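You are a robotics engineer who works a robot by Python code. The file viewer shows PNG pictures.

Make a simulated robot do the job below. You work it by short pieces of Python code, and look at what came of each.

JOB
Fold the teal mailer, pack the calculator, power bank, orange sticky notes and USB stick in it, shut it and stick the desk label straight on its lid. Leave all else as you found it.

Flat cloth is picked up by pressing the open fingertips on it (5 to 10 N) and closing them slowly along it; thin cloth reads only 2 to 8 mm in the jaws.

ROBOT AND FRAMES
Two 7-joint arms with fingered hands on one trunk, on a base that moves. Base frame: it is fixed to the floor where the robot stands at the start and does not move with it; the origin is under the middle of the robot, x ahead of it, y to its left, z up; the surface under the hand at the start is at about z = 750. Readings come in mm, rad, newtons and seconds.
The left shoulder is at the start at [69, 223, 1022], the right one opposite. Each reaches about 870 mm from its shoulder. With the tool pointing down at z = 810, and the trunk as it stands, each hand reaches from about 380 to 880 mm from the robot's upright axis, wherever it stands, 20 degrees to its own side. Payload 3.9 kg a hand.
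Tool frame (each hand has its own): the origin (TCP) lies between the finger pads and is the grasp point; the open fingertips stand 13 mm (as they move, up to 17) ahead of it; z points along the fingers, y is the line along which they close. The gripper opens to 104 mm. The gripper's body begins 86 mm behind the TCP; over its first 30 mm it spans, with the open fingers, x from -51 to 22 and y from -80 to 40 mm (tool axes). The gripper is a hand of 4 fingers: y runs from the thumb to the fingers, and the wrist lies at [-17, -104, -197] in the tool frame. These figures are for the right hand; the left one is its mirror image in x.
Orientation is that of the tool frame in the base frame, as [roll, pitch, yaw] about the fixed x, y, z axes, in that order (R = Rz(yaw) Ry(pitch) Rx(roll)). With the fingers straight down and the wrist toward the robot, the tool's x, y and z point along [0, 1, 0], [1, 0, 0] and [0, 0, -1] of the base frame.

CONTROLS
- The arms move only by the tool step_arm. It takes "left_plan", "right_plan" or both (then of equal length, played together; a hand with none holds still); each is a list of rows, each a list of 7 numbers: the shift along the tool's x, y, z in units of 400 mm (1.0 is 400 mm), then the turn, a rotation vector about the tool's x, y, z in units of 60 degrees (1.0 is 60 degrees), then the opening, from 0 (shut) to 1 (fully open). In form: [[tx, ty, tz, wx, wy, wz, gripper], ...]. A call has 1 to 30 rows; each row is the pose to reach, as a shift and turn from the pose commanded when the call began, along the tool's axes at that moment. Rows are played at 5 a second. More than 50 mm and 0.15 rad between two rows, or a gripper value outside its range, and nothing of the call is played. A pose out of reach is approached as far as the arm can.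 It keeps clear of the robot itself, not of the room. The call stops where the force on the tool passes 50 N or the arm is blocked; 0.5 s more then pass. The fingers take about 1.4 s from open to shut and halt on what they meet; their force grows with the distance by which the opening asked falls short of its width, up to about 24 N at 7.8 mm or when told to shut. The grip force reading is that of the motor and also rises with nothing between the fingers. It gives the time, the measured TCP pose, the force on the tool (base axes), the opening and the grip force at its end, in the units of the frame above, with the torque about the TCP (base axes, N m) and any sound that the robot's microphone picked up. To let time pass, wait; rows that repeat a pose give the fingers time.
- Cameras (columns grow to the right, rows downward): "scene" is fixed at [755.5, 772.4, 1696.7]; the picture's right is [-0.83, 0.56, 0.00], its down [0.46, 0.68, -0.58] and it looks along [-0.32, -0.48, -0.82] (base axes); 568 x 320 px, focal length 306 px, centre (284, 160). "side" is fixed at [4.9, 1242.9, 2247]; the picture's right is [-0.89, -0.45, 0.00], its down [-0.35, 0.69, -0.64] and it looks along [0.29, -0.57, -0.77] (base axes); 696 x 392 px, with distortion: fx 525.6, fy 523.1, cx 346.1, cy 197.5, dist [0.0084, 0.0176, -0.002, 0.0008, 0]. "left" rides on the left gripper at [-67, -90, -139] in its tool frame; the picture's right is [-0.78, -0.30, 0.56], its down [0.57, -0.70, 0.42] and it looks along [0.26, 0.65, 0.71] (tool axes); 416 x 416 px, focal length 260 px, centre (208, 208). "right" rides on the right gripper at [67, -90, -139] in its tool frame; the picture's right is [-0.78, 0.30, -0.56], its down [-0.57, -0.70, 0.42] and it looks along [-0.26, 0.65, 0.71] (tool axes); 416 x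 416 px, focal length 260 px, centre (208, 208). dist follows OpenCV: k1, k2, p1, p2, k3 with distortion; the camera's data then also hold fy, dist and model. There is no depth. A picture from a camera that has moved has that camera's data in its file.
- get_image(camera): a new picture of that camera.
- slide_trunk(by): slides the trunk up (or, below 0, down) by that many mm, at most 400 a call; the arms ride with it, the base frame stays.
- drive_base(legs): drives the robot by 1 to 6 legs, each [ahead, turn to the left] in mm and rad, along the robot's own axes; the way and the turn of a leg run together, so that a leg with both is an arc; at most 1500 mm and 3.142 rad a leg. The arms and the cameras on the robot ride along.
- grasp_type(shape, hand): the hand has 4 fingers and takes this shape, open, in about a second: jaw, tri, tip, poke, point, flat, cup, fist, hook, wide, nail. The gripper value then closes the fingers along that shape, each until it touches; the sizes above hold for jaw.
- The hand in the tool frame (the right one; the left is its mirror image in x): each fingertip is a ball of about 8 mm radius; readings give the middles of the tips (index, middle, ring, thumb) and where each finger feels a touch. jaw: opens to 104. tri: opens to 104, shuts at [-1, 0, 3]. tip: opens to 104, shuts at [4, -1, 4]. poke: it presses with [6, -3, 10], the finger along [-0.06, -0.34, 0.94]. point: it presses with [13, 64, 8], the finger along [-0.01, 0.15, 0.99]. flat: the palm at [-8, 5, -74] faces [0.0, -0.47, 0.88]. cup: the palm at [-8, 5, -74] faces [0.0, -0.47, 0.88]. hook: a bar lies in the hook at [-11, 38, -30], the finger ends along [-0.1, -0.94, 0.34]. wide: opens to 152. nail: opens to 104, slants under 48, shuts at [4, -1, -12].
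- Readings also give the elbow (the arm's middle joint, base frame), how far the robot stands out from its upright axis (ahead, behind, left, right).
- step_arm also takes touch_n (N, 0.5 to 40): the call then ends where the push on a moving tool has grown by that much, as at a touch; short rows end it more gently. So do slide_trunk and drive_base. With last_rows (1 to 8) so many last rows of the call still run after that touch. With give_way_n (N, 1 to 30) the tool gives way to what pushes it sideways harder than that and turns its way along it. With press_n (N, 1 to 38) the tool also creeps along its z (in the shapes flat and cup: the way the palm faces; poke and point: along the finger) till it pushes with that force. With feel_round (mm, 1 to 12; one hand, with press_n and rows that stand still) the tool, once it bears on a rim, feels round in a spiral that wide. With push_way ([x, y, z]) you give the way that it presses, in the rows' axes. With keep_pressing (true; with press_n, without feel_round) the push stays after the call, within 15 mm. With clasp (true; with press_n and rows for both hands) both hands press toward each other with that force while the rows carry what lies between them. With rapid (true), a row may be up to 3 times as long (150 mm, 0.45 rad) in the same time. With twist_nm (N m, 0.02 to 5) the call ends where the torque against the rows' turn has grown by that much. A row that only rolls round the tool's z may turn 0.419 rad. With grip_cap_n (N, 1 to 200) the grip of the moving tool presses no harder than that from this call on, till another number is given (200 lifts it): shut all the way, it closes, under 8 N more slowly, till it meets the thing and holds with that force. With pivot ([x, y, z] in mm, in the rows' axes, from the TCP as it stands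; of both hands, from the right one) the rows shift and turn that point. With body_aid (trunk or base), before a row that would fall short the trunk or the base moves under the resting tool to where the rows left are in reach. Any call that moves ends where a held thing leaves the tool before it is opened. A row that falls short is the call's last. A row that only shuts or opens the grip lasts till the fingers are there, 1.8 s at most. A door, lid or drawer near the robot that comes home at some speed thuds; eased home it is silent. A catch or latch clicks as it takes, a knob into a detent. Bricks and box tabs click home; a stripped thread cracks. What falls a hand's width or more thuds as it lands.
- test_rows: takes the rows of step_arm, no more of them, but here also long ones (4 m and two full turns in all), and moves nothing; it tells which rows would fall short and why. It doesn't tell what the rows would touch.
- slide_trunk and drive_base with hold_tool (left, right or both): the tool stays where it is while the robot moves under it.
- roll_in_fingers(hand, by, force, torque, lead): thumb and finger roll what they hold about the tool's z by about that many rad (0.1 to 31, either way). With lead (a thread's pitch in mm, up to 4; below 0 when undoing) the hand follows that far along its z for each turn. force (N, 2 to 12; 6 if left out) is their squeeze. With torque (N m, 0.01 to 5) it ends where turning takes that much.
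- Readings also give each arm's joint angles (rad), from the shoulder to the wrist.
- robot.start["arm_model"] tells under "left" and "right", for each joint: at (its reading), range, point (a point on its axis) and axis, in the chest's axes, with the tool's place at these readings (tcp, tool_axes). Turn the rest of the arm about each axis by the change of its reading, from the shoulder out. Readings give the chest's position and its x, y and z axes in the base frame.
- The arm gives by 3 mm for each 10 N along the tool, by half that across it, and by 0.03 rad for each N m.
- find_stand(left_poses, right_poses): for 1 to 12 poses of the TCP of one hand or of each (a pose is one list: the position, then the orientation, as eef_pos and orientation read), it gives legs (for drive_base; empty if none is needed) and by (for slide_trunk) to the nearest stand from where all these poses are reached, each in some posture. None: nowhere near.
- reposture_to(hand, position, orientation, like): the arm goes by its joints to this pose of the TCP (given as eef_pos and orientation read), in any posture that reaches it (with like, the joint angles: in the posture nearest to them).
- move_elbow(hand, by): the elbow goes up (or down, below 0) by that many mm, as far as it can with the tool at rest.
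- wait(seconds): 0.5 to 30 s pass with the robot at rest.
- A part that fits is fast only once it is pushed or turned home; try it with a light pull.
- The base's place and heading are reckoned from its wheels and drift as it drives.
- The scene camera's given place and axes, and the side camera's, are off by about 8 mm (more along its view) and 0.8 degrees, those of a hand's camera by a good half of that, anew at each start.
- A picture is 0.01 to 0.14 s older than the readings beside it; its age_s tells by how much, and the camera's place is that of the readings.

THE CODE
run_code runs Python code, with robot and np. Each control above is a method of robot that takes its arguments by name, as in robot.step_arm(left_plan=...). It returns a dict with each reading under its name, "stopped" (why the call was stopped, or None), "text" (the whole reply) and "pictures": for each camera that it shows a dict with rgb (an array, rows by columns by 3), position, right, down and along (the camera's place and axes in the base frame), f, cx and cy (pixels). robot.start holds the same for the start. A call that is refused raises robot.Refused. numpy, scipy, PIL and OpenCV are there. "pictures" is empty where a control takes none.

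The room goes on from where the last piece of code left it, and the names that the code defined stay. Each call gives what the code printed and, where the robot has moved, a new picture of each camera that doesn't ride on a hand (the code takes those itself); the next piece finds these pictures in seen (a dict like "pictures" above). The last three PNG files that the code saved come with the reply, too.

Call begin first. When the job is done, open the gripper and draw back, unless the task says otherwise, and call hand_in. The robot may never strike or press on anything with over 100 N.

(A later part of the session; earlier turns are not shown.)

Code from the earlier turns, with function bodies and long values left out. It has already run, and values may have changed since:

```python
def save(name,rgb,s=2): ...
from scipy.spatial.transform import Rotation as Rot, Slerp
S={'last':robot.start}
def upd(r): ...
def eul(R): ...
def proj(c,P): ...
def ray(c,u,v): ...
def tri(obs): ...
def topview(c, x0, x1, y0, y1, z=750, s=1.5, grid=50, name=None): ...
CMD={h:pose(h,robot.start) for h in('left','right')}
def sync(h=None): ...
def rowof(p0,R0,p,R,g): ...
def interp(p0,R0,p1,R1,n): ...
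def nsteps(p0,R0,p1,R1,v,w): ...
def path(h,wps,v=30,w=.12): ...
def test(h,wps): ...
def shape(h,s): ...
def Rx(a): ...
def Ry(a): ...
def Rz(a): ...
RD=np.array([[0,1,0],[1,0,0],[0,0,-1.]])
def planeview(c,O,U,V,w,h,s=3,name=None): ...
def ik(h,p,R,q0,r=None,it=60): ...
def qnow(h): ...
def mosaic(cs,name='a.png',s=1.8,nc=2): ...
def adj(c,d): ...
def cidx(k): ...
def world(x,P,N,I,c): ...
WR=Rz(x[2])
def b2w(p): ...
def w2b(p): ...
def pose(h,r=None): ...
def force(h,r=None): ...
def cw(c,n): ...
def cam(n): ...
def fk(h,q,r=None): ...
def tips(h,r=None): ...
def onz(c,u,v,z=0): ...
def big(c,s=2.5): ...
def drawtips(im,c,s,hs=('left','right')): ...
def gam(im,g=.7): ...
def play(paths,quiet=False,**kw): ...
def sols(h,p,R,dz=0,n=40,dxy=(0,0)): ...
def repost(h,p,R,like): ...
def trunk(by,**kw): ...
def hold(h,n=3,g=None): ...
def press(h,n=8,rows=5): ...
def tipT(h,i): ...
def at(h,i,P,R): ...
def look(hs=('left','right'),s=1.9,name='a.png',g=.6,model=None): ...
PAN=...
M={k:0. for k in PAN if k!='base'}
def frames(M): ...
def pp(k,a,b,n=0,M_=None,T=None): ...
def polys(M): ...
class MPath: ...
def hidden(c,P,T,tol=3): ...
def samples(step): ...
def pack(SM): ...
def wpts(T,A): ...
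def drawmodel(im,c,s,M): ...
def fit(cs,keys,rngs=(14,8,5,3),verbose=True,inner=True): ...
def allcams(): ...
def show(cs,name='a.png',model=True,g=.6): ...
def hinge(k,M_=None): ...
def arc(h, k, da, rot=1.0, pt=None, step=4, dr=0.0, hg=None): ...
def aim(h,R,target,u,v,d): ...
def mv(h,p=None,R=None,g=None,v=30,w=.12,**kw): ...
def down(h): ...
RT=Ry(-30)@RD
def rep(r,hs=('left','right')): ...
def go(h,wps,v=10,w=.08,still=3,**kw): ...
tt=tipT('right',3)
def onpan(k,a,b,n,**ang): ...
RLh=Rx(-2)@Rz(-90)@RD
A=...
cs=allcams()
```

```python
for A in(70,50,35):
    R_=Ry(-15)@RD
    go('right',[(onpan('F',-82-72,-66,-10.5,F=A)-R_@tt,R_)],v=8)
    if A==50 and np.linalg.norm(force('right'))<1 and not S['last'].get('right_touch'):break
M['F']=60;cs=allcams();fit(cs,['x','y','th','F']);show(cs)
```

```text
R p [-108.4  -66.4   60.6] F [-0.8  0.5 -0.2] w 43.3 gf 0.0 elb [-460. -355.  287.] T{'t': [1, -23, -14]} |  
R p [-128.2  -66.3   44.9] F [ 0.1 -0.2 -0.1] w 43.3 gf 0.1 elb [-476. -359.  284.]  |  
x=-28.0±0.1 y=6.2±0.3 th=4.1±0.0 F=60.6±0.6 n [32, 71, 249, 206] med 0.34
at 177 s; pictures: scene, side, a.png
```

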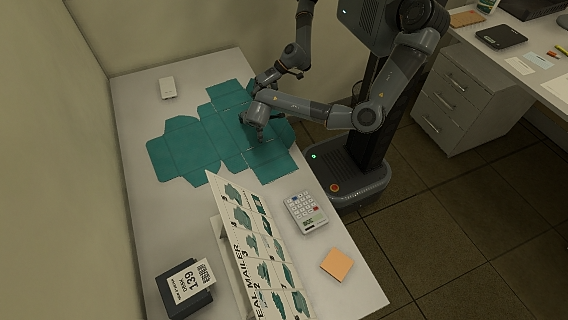

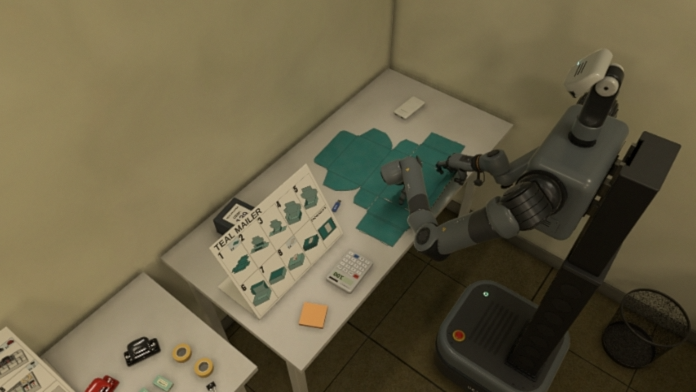

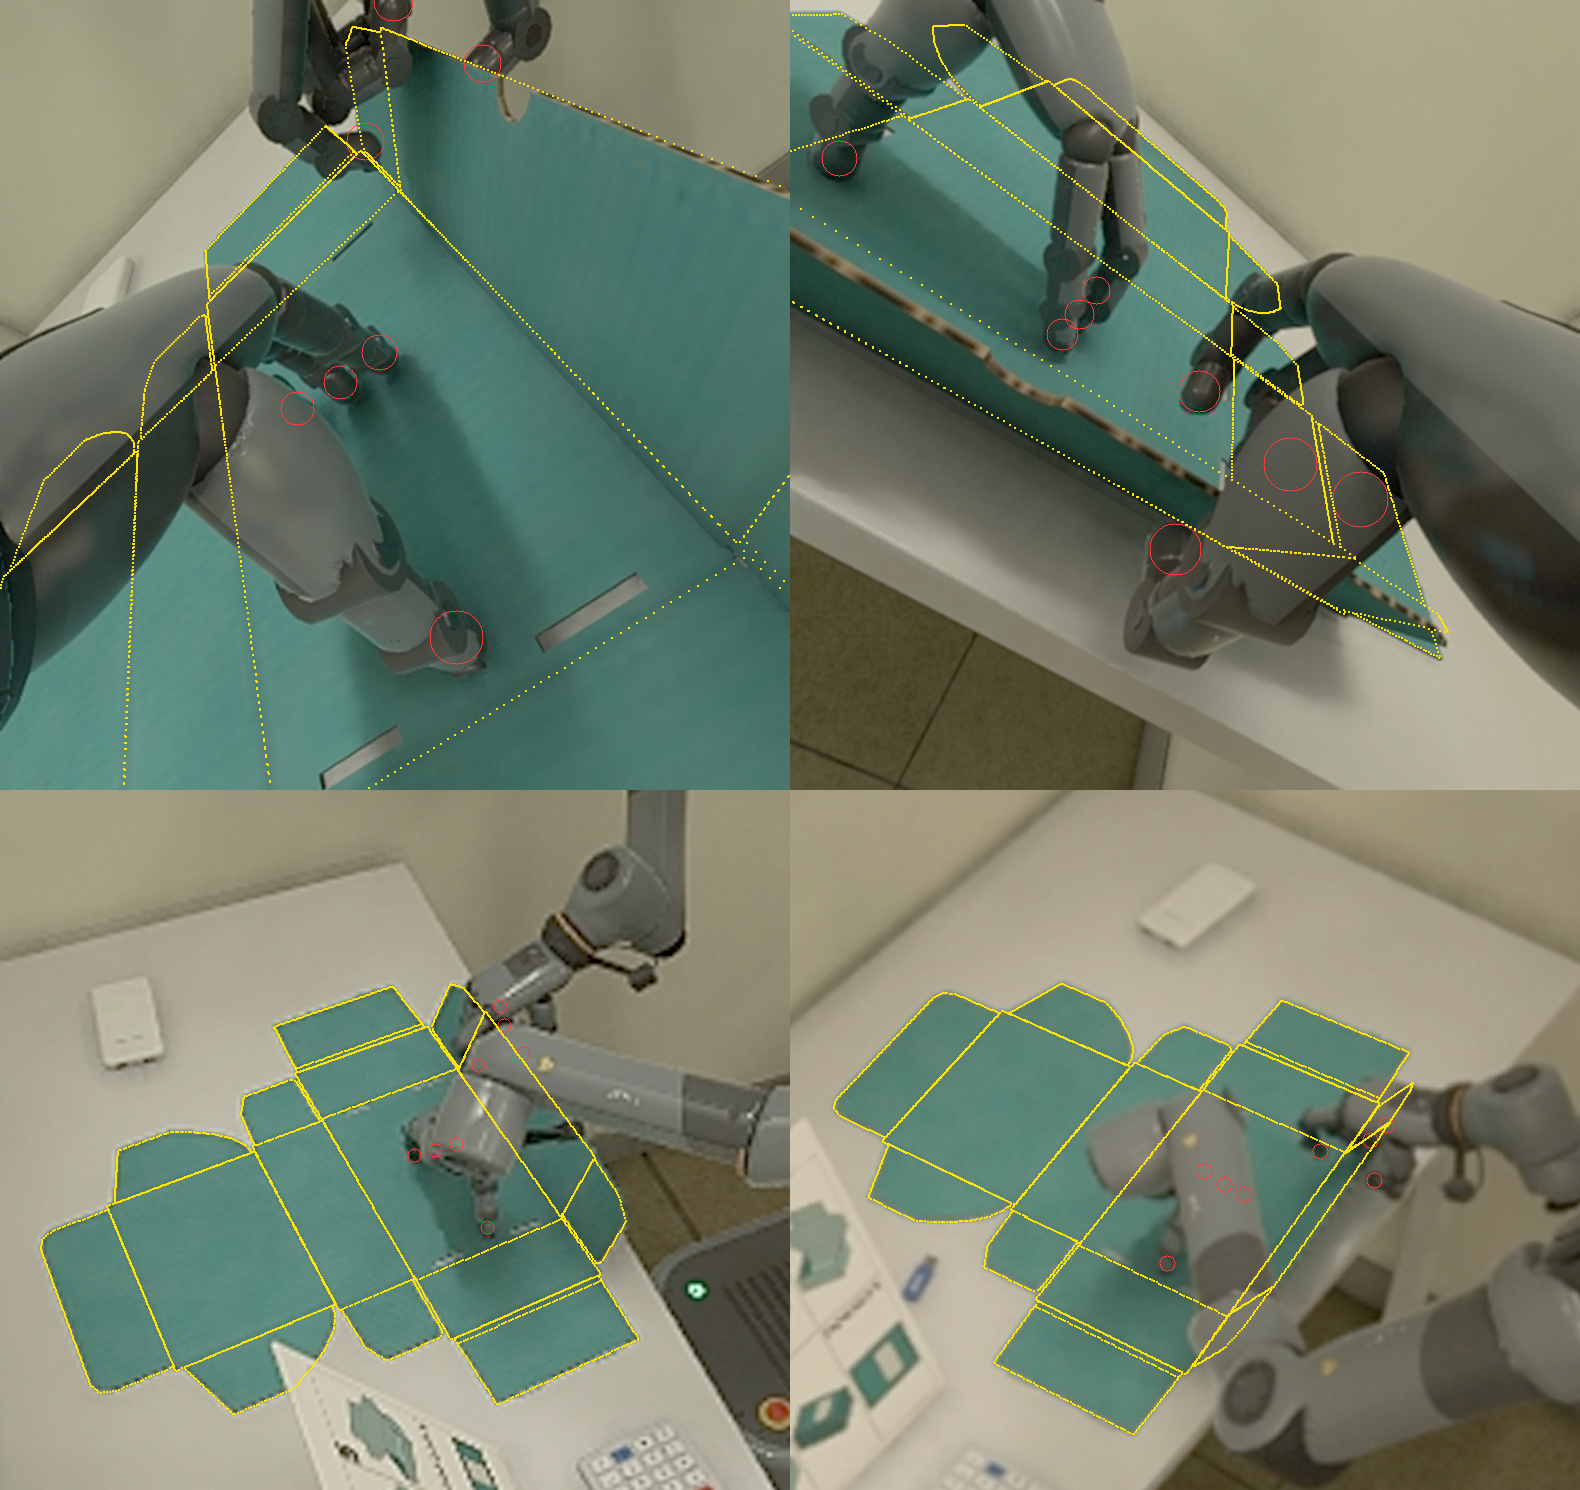

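```python
go('right',[(CMD['right'][0]+[-12,0,12],),(CMD['right'][0]+[-5,0,90],),([-20,-170,200],Rz(50)@RD)],v=25,w=.12,still=0)
mv('left',CMD['left'][0]+[0,0,60]);sync()
mv('left',[-40,140,200],Rz(-30)@RD)
def drive(legs,**kw):
    r=upd(robot.drive_base(legs=legs,**kw));sync();rep(r);print('chest',b2w(r['chest position']));return r
drive([[90,0]]);trunk(-50)
cs=allcams();fit(cs[:2],['x','y','th','F']);fit(cs[2:],['x','y','th','F']);show(cs)
```

```text
R p [ -21.5 -168.4  198. ] F [-0.2 -0.   0.2] w 43.3 gf 0.1 elb [-375. -423.  493.]  |  
!! left off by [-0.07  0.39 -8.9 ] ang 0.012730093375988839
L p [-45.3  54.1  64.7] F [ 0.3 -0.   0.2] w 95.6 gf 0.0 elb [-294.  388.  288.]  |  
L p [-38.6 140.9 202.9] F [ 0.5  0.3 -0.4] w 96.9 gf 0.0 elb [-352.  436.  272.]  |  
L p [ 49.5 142.7 202.5] F [ 0.4  0.9 -0.6] w 96.9 gf 0.1 elb [-268.  436.  274.]  | R p [  68.2 -166.3  198.3] F [-0.5  1.   0.5] w 43.3 gf 0.0 elb [-281. -425.  492.]  |  
chest [-470.33   69.31  490.5 ]
L p [ 51.3 142.6 152.6] F [ 0.1 -0.8 -0.9] w 96.9 gf 0.1 elb [-267.  435.  226.]  | R p [  67.9 -167.3  149.8] F [-0.3  0.   0.5] w 43.3 gf 0.0 elb [-282. -420.  439.]  |  
x=-27.2±0.2 y=7.1±0.4 th=4.0±0.1 F=60.6±15.0 n [111, 128] med 0.56
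x=-27.9±0.2 y=6.1±0.3 th=4.1±0.0 F=55.9±0.6 n [229, 167] med 0.3
at 189 s; pictures: scene, side, a.png
```

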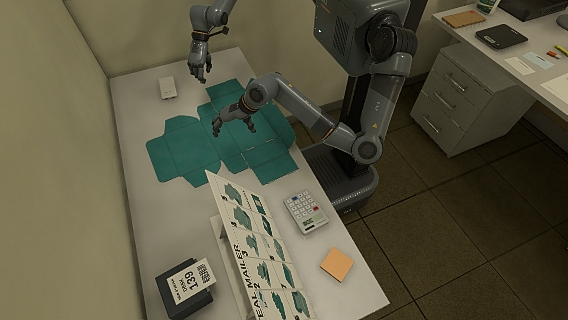

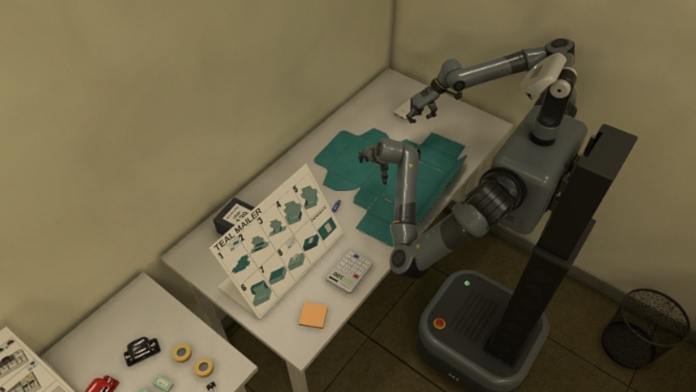

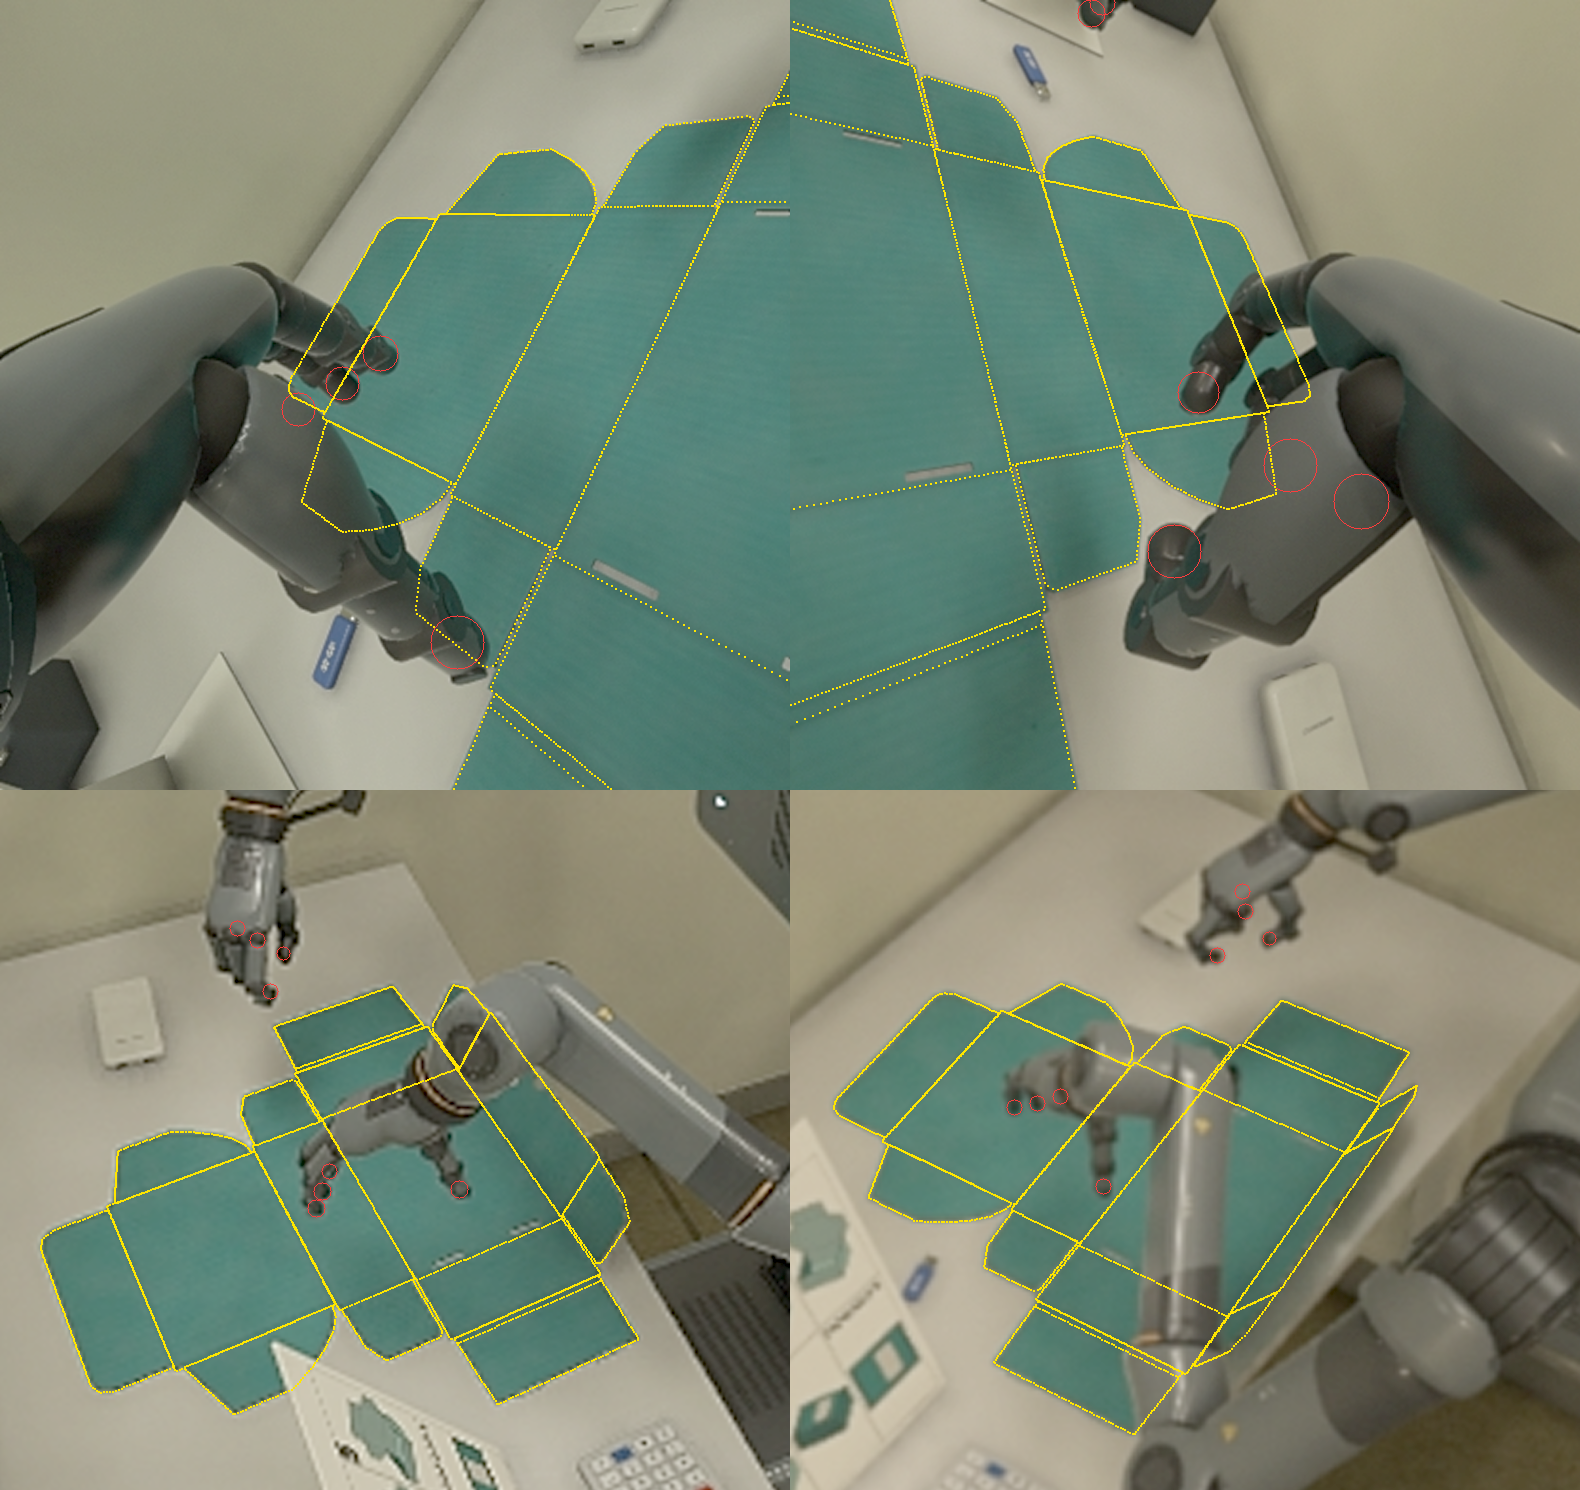

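```python
print(S['last']['stands out'],qnow('right'));print(fk('right',qnow('right'))[2].round(0))
a=gam(topview(cs[2],-700,560,-680,-280,z=0,s=1,grid=50));b=gam(topview(cs[3],-700,560,-680,-280,z=0,s=1,grid=50))
c_=gam(topview(cs[2],-900,360,-680,-280,z=-750,s=1,grid=50));d=gam(topview(cs[3],-900,360,-680,-280,z=-750,s=1,grid=50))
save('a.png',np.hstack([a,b,c_,d]),1)
```

```text
[604.0, 241.0, 441.0, 567.0] [ 0.73  1.5  -0.98  2.08  1.54 -0.67 -0.15]
[[-397.  -85.  440.]
 [-383. -153.  445.]
 [-361. -236.  446.]
 [-282. -425.  442.]
 [-187. -373.  410.]
 [  14. -259.  345.]
 [  35. -234.  301.]]
at 189 s; pictures: a.png
```

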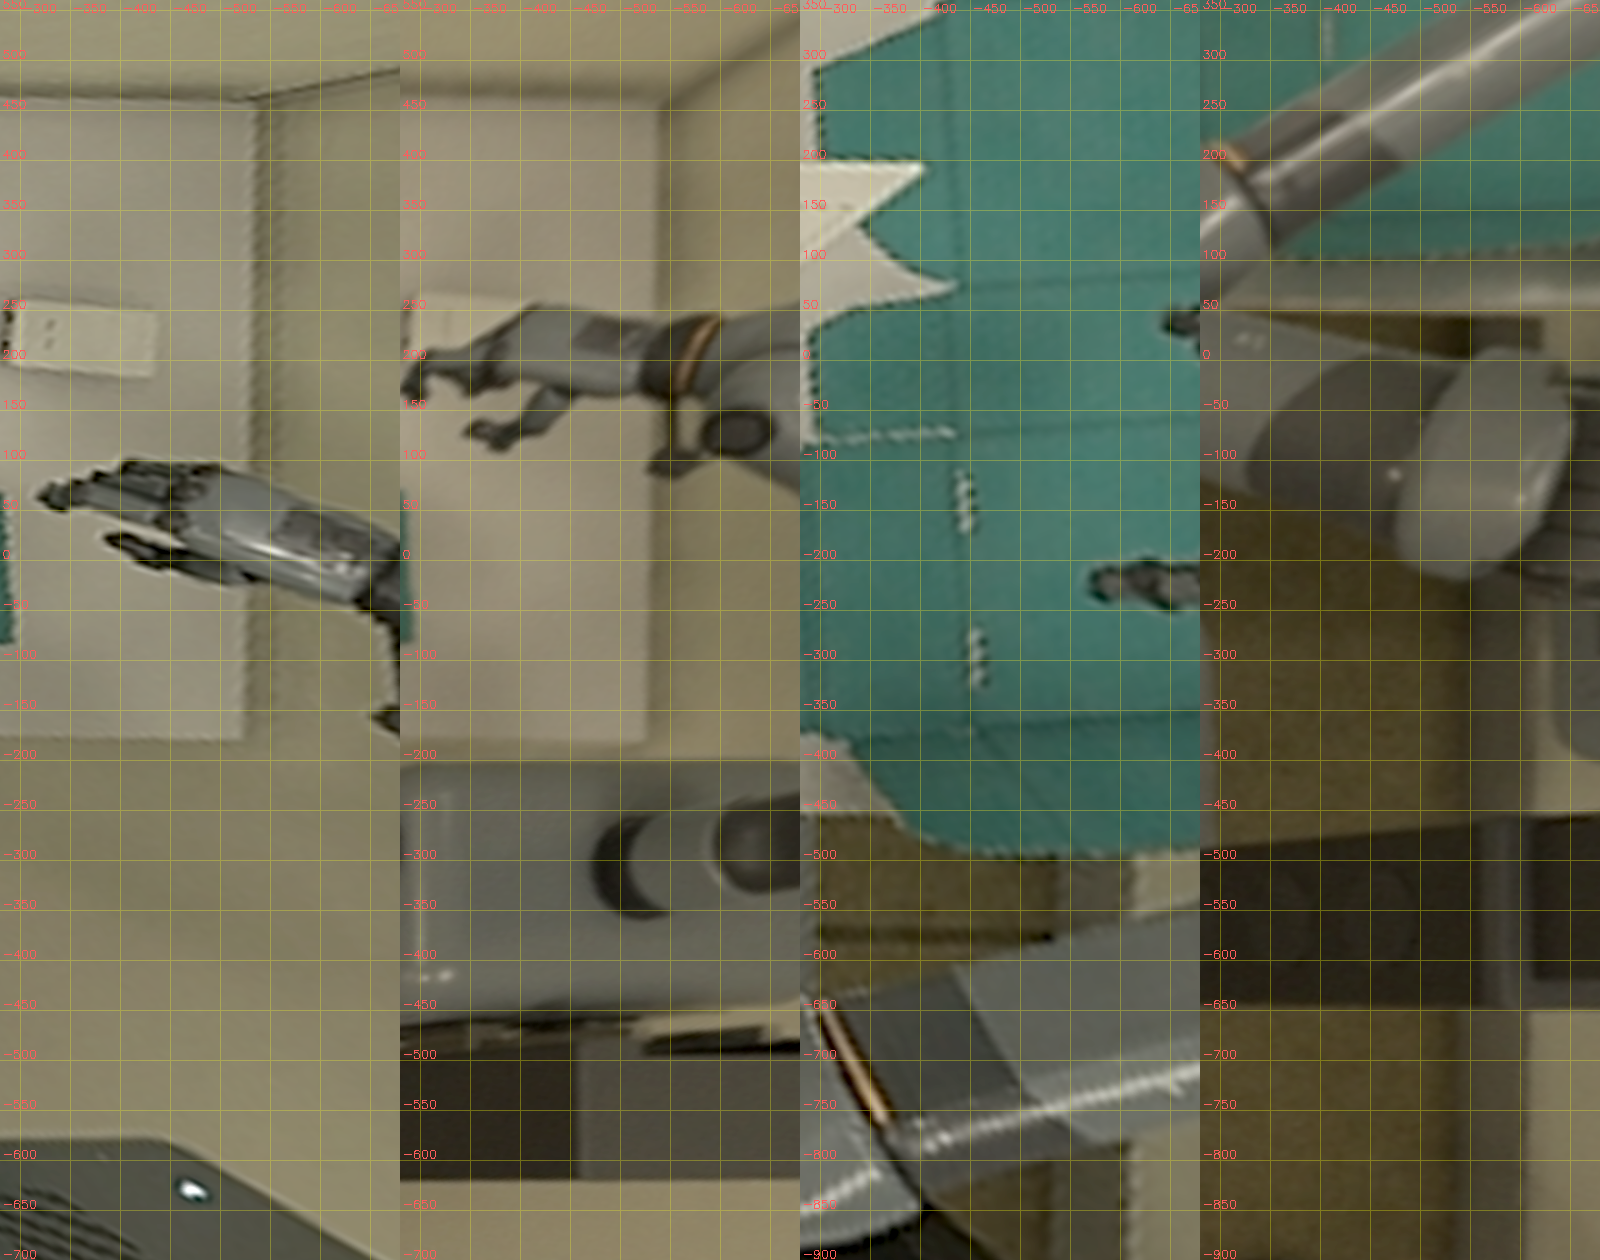

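```python
M['pb']=0.
def frames(M):
    T={}
    for k,(par,hp,ax,_) in PAN.items():
        if par is None:
            Q=Ry(M['pb']);p=np.array([82,0,0.]);Z=Rz(M['th'])
            T[k]=(Z@Q,np.array([M['x'],M['y'],1.5])+Z@(p-Q@p))
        else:
            a=M[k]+(M['pb'] if k=='B' else 0)
            R0,t0=T[par];Rl=Rot.from_rotvec(np.radians(a)*np.array([*ax,0.])).as_matrix();p=np.array([*hp,0.])
            T[k]=(R0@Rl,t0+R0@(p-Rl@p))
    return T
mv('left',[-120,80,170],Rz(4)@Ry(-20)@RD,.45)
shape('right','flat')
RH=Rz(97)@Ry(12)@RD
tp=pp('B',125,-50,0)
print(test('right',[(at('right',1,tp+[0,0,40],RH),RH)]))
mv('right',at('right',1,tp+[0,0,25],RH),RH)
mv('right',at('right',1,tp+[0,0,0],RH),v=3,touch_n=3)
play({'right':hold('right',8)},press_n=12,keep_pressing=True,push_way=down('right'))
M['F']=58
RP=Rz(M['th'])@Ry(-32)@RD
go('left',[(pp('F',-82-110,35,0),RP),(pp('F',-82-48,35,0),RP)],v=15)
cs=allcams();fit(cs,['x','y','th','F']);show(cs)
```

```text
L p [-101.3   87.3  167.6] F [-0.5  0.5  0.7] w 50.9 gf 7.4 elb [-368.  389.  166.]  |  {'left hand out of reach, approached as far as the arm can': "row 7 (row 7: the arm would meet the robot's body; short by 20.0 mm and 0.07 rad)"}
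every row is in reach
right fingertips at the last pose, as now bent (base frame): [[482.0, -93.0, 800.0], [510.0, -85.0, 793.0], [536.0, -98.0, 795.0], [453.0, -124.0, 831.0]]
R p [ 103.8 -138.    31.7] F [0.5 0.4 0.6] w 0.0 gf 0.0 elb [-177. -338.  361.]  |  
R p [ 103.5 -142.1   12. ] F [-0.1  0.2  1.6] w 0.0 gf 0.0 elb [-178. -332.  346.] T{'m': [-10, 109, -14]} | STOP stopped in row 10 (right hand): the force on the tool changed by as much as was asked; the 
R p [ 104.2 -139.7    5.8] F [-0.7 -2.2  8.6] w 0.0 gf 0.1 elb [-177. -328.  344.] T{'m': [-11, 106, -15]} |  
L p [-102.9   85.7  166.6] F [-0.2  0.1 -0.4] w 45.4 gf 0.2 elb [-368.  388.  167.]  |  {'left hand out of reach, approached as far as the arm can': "row 1 (row 1: the arm would meet the robot's body; short by 14.0 mm and 0.035 rad)"}
x=-28.0±0.1 y=6.3±0.2 th=4.1±0.0 F=57.2±1.0 n [105, 112, 233, 180] med 0.6
at 202 s; pictures: scene, side, a.png
```

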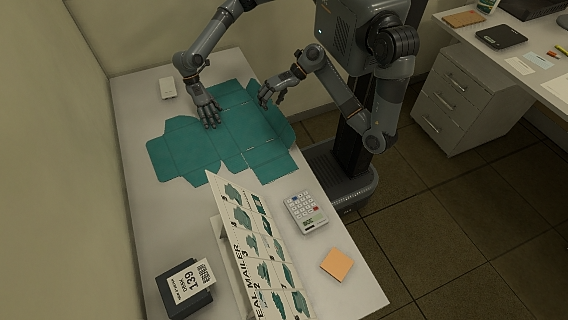

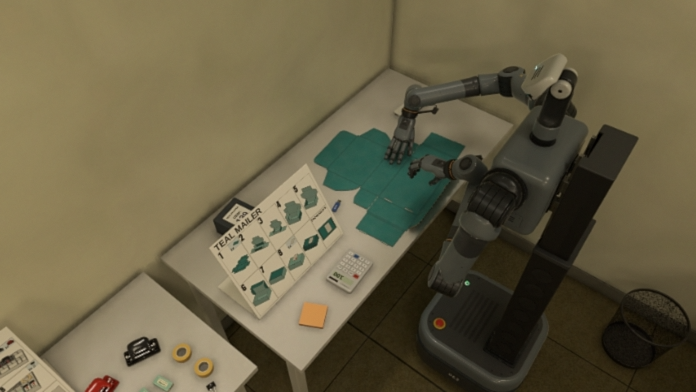

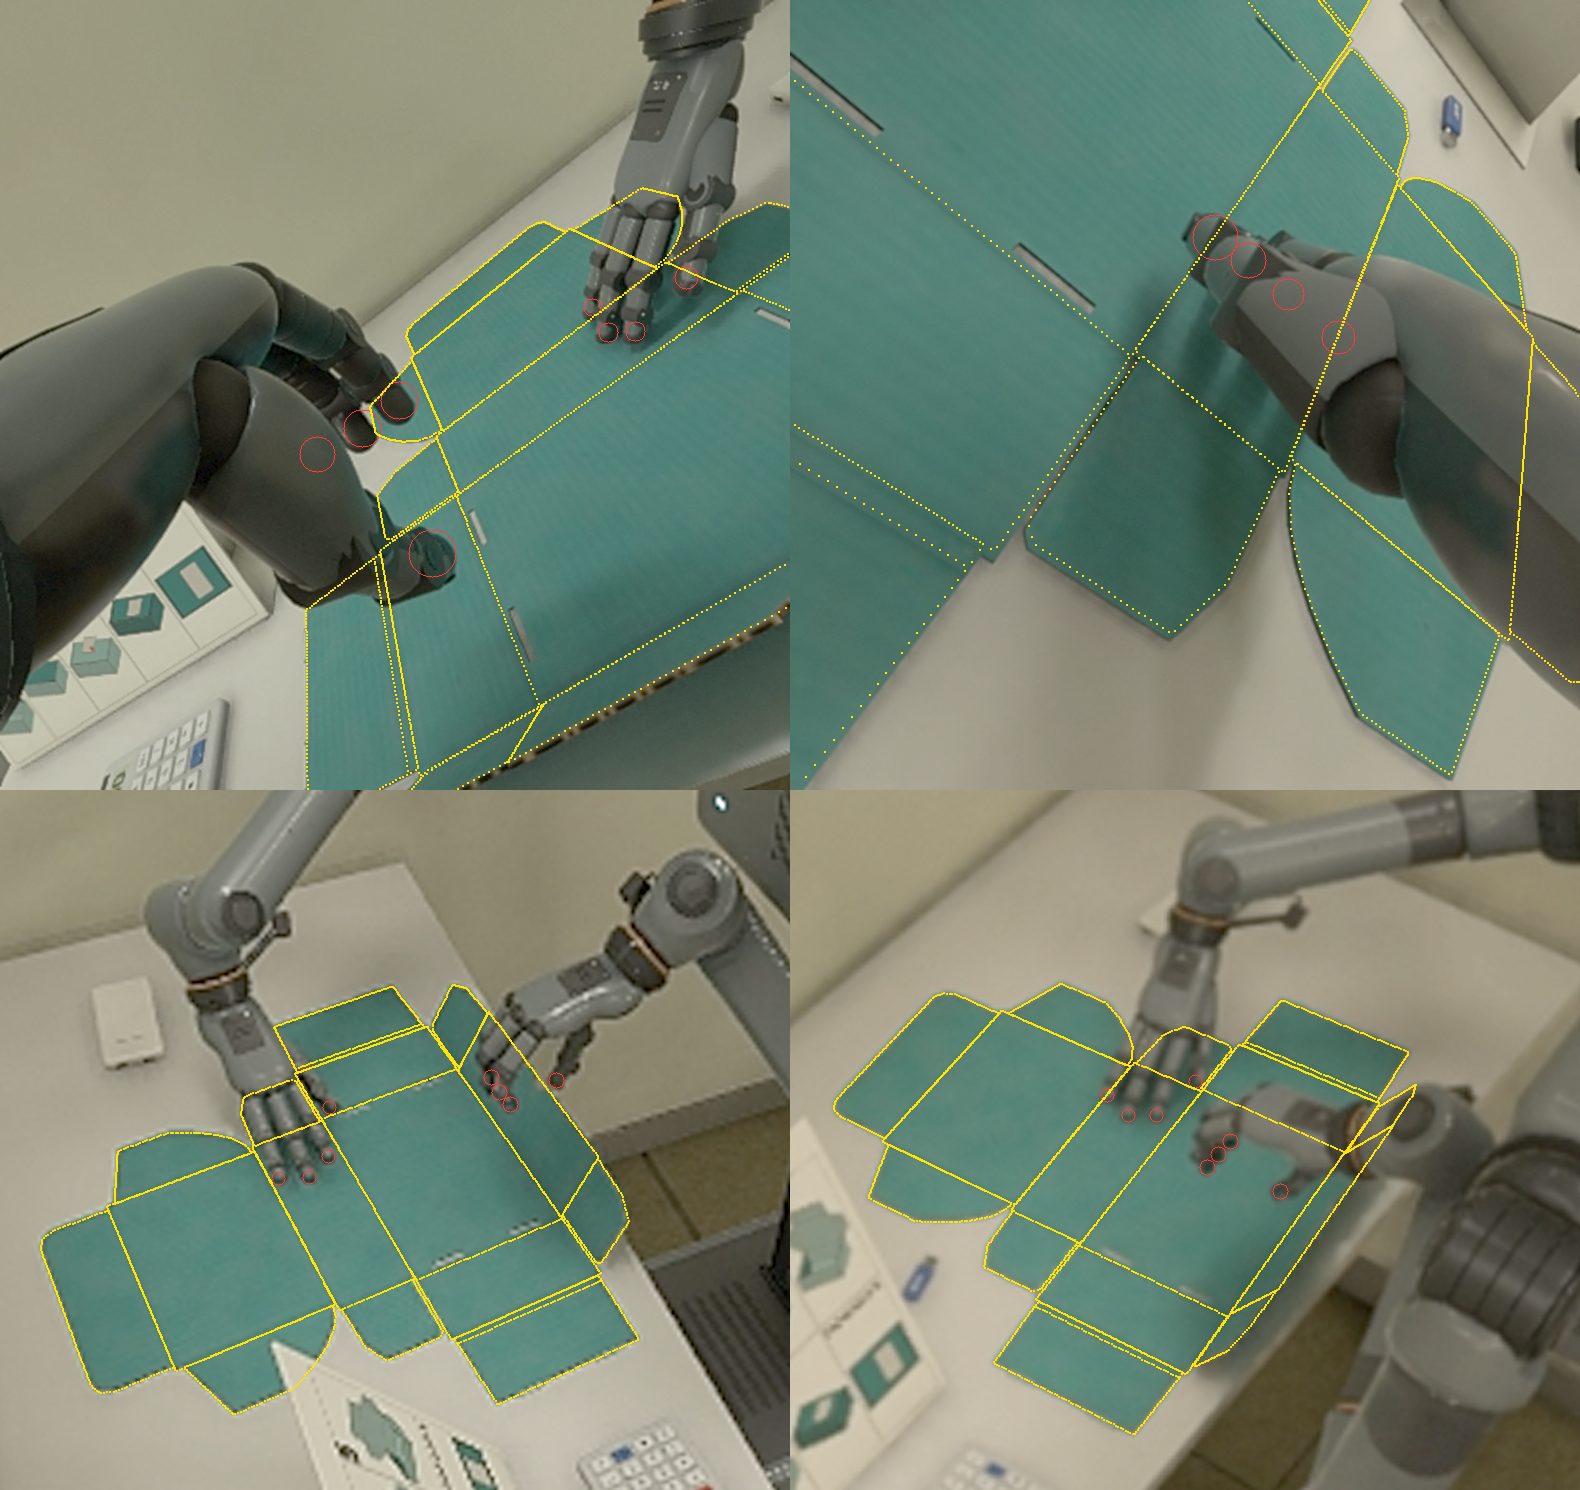

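```python
def ttest(h,wps):
    t=test(h,wps);return '\n'.join(l for l in t.split('\n') if 'fingertips' not in l)[:500]
M['F']=57.5
for tilt,roll in((-30,-45),(-20,-35),(-12,-20),(-10,0),(-30,-60)):
    RP=Rz(M['th'])@Ry(tilt)@Rx(roll)@RD
    P1=pp('F',-82-52,55,0);P0=P1-RP[:,2]*60
    print(tilt,roll,RP[:,2],(P1+RP@[17,-104,-197]).round(0),ttest('left',[([-80,150,170],Rz(4)@Ry(-10)@Rx(roll)@RD),(P0,RP),(P1,RP)]))
```

```text
-30 -45 [ 0.4  -0.68 -0.61] [-306.  193.  104.] left hand would fall short: row 1, 2 (row 1: the arm would meet the robot's body; short by 50.0 mm and 0.576 rad; another posture of the arm reaches the last pose; with body_aid the robot looks for a place from which the rows are in reach)
-20 -35 [ 0.32 -0.55 -0.77] [-300.  169.  152.] left hand would fall short: row 1, 2 (row 1: the arm would meet the robot's body; short by 48.0 mm and 0.436 rad; another posture of the arm reaches the last pose; with body_aid the robot looks for a place from which the rows are in reach)
-12 -20 [ 0.22 -0.33 -0.92] [-286.  126.  199.] left hand would fall short: row 1, 2 (row 1: the arm would meet the robot's body; short by 37.0 mm and 0.192 rad; another posture of the arm reaches the last pose; with body_aid the robot looks for a place from which the rows are in reach)
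-10 0 [ 0.17  0.01 -0.98] [-279.   60.  221.] left hand would fall short: row 2 (row 2: the arm would meet the robot's body; short by 53.0 mm and 0.0 rad; another posture of the arm reaches the last pose; with body_aid the robot looks for a place from which the rows are in reach)
-30 -60 [ 0.31 -0.85 -0.43] [-286.  222.   66.] left hand would fall short: row 1, 2, 3 (row 1: the arm would meet the robot's body; short by 54.0 mm and 0.838 rad; another posture of the arm reaches the last pose; with body_aid the robot looks for a place from which the rows are in reach)
at 202 s; pictures: scene, side
```

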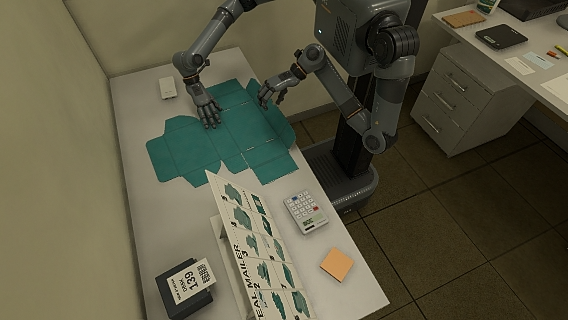

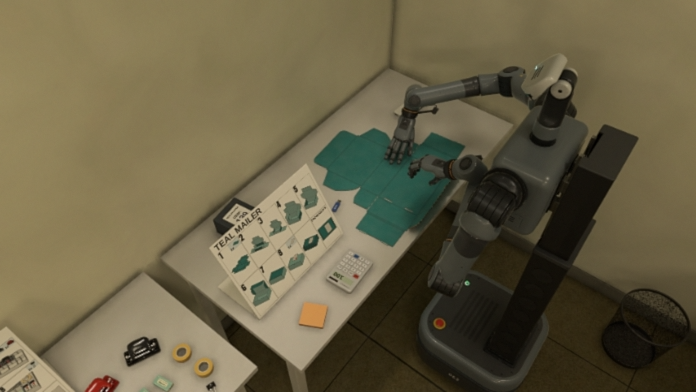

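```python
mv('right',CMD['right'][0]+[0,0,40]);sync()
drive([[-60,0]],hold_tool='both')
r=upd(robot.move_elbow(hand='left',by=90));sync();rep(r);print(qnow('left'),qnow('right'))
for tilt,roll in((-30,0),(-20,0),(-20,-20),(-10,0)):
    RP=Rz(M['th'])@Ry(tilt)@Rx(roll)@RD
    P1=pp('F',-82-52,40,0);P0=P1-RP[:,2]*55
    print(tilt,roll,(P1+RP@[17,-104,-197]).round(0),ttest('left',[(P0,RP),(P1,RP)]))
```

```text
!! right off by [-0.62 -1.12 -5.7 ] ang 0.041547361978294686
R p [ 103.5 -140.9   40.1] F [ 0.1  0.2 -0.5] w 0.0 gf 0.0 elb [-178. -341.  358.]  |  
L p [-99.7  87.6 167. ] F [-0.2 -0.8 -0.6] w 45.4 gf 0.0 elb [-394.  379.  171.]  | R p [ 105.7 -140.8   39.2] F [-0.4  0.7 -0.4] w 0.0 gf 0.1 elb [-198. -287.  352.]  |  
chest [-526.92   67.88  439.7 ]
L p [-100.    87.9  167. ] F [-1.  -0.3 -0.3] w 45.3 gf 0.1 elb [-278.  441.  261.]  | R p [ 105.2 -141.    39.3] F [0.  0.3 0.5] w 0.0 gf 0.1 elb [-198. -287.  352.]  |  
[ 0.65  0.7  -1.38  2.36 -0.22 -1.73  1.55] [ 1.    0.76 -1.07  1.1   1.72 -1.24 -1.3 ]
-30 0 [-330.   42.  164.] every row is in reach
-20 0 [-306.   43.  195.] every row is in reach
-20 -20 [-305.  110.  178.] every row is in reach
-10 0 [-278.   45.  221.] every row is in reach
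at 206 s; pictures: scene, side
```

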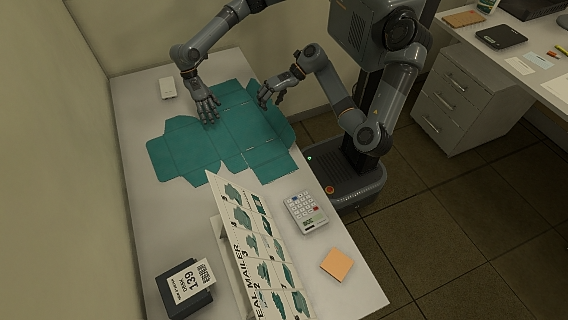

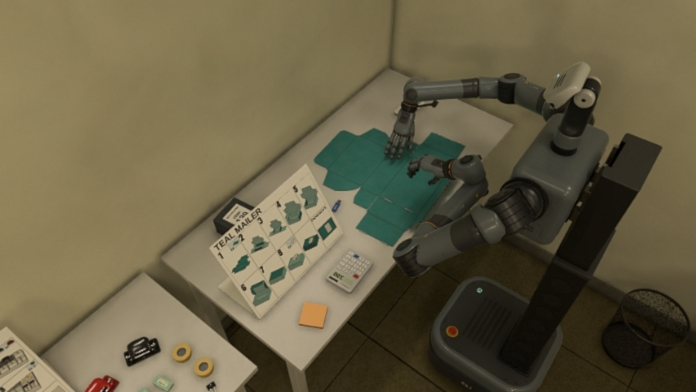

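```python
mv('right',at('right',1,tp+[0,0,20],RH),RH,quiet=True)
mv('right',at('right',1,tp+[0,0,0],RH),v=3,touch_n=3)
play({'right':hold('right',8)},press_n=12,keep_pressing=True,push_way=down('right'))
RP=Rz(M['th'])@Ry(-30)@RD
P1=pp('F',-82-52,35,0);P0=P1-RP[:,2]*55
go('left',[(P0,RP),(P1,RP)],v=15)
r=play({'left':hold('left',4,0)},grip_cap_n=15)
cs=allcams();show(cs)
```

```text
R p [ 102.7 -142.3   11.9] F [-0.4 -0.3  1.7] w 0.0 gf 0.1 elb [-200. -272.  337.] T{'m': [-10, 108, -14]} | STOP stopped in row 7 (right hand): the force on the tool changed by as much as was asked; the  
R p [ 103.  -143.1    5.9] F [ 0.3 -2.5  8.4] w 0.0 gf 0.1 elb [-202. -274.  335.] T{'m': [-11, 108, -16]} |  
L p [-142.9   32.1   45.9] F [ 0.3 -0.2 -0.1] w 45.3 gf 0.1 elb [-326.  379.  192.]  |  
L p [-143.2   31.9   46. ] F [-0.2 -0.3  0.2] w 0.1 gf 15.4 elb [-329.  380.  193.] T{'i': [-7, 2, 4], 'm': [10, 2, 6], 'r': [31, 1, 1], 't': [0, -1, 3]} |
at 217 s; pictures: scene, side, a.png
```

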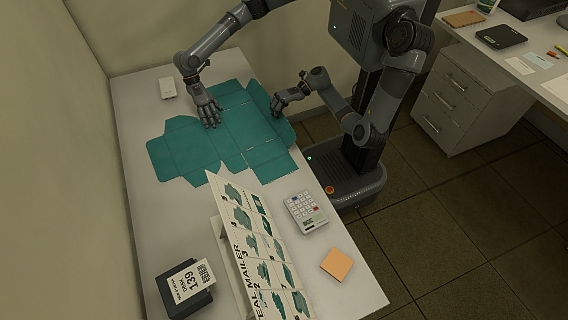

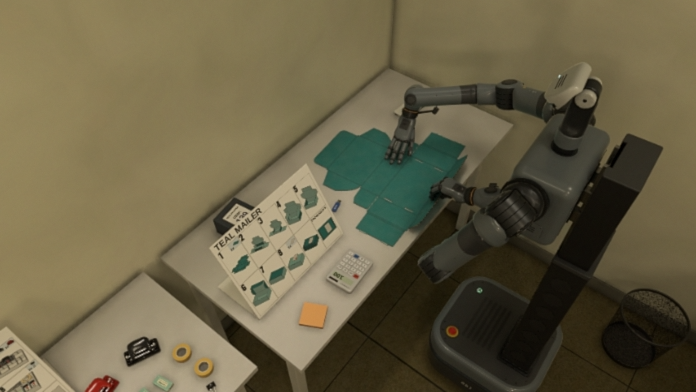

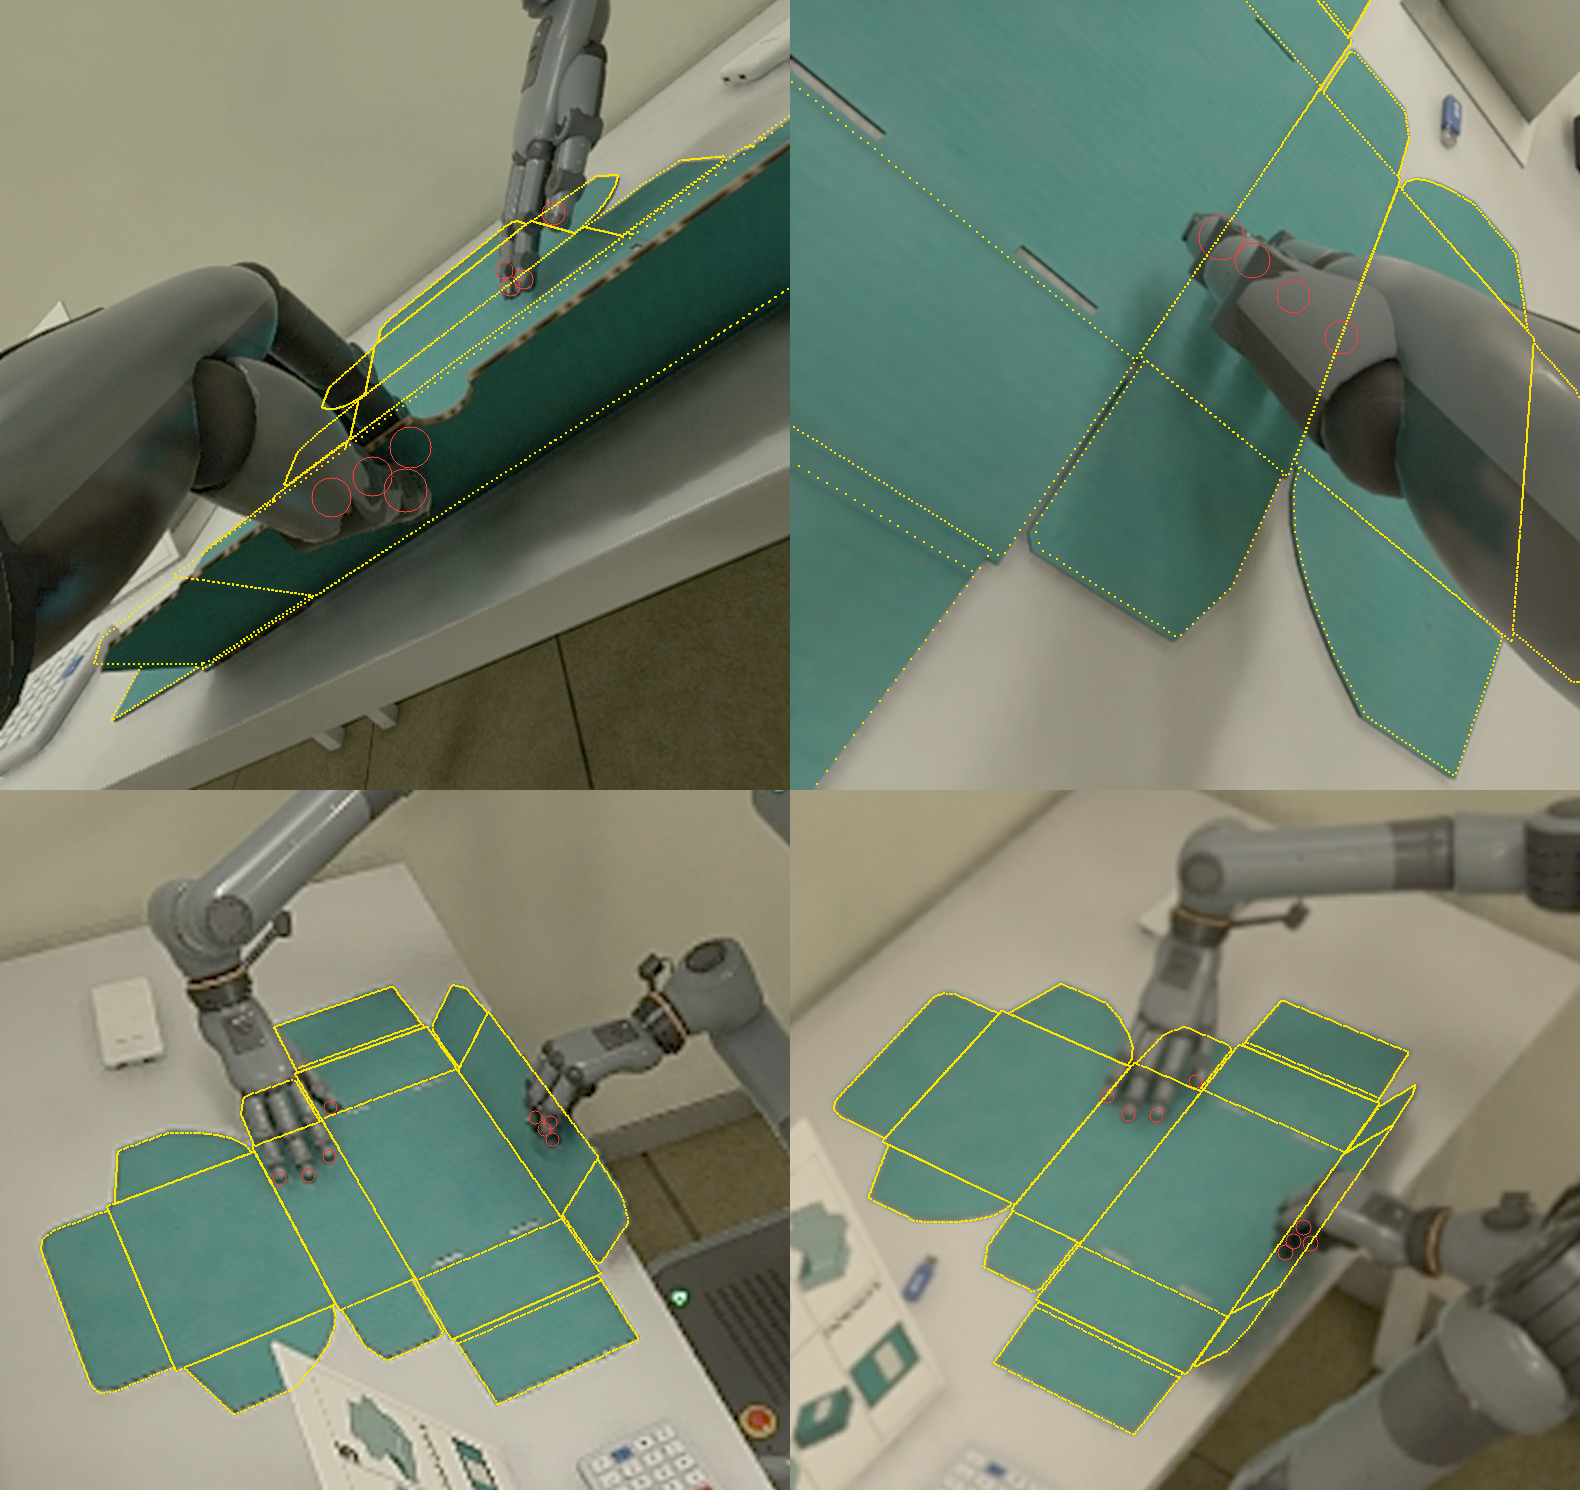

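```python
HB=hinge('B')
for k in range(3):
    P=arc('left','B',-15,rot=.85,step=2.5,hg=HB);r=play({'left':P+[P[-1]]*3});print('  R force',force('right'))
    if r['short'] or r['stopped']:break
M['pb']=45;cs=allcams();fit(cs,['x','y','th','F','pb']);show(cs);print(qnow('left'))
```

```text
L p [-124.7   32.7   95. ] F [-0.2  0.1 -1.8] w 0.1 gf 14.9 elb [-313.  379.  203.] T{'i': [-8, 2, 4], 'm': [11, 2, 5], 'r': [30, 1, 1], 't': [0, -2, 3]} |  
  R force [ 0.17 -0.99 11.1 ]
L p [-96.   34.8 136.7] F [-0.3 -0.9 -2.4] w 0.1 gf 15.2 elb [-293.  360.  208.] T{'i': [-7, 2, 2], 'm': [11, 1, 4], 'r': [30, 2, 0], 't': [0, -2, 3]} |  
  R force [-0.49 -0.69 12.8 ]
L p [-54.9  37.4 169.1] F [-1.5  1.3 -0.9] w 0.1 gf 15.7 elb [-264.  335.  226.] T{'i': [-7, 1, 4], 'm': [11, 0, 4], 'r': [30, 1, 0], 't': [0, -1, 4]} |  
  R force [ 0.27 -0.97 12.6 ]
x=-28.1±0.1 y=4.9±0.3 th=4.3±0.0 F=58.7±0.4 pb=43.5±0.1 n [113, 105, 199, 176] med 0.37
[ 0.64  0.29 -0.94  2.01  0.24 -1.89  1.24]
at 223 s; pictures: scene, side, a.png
```

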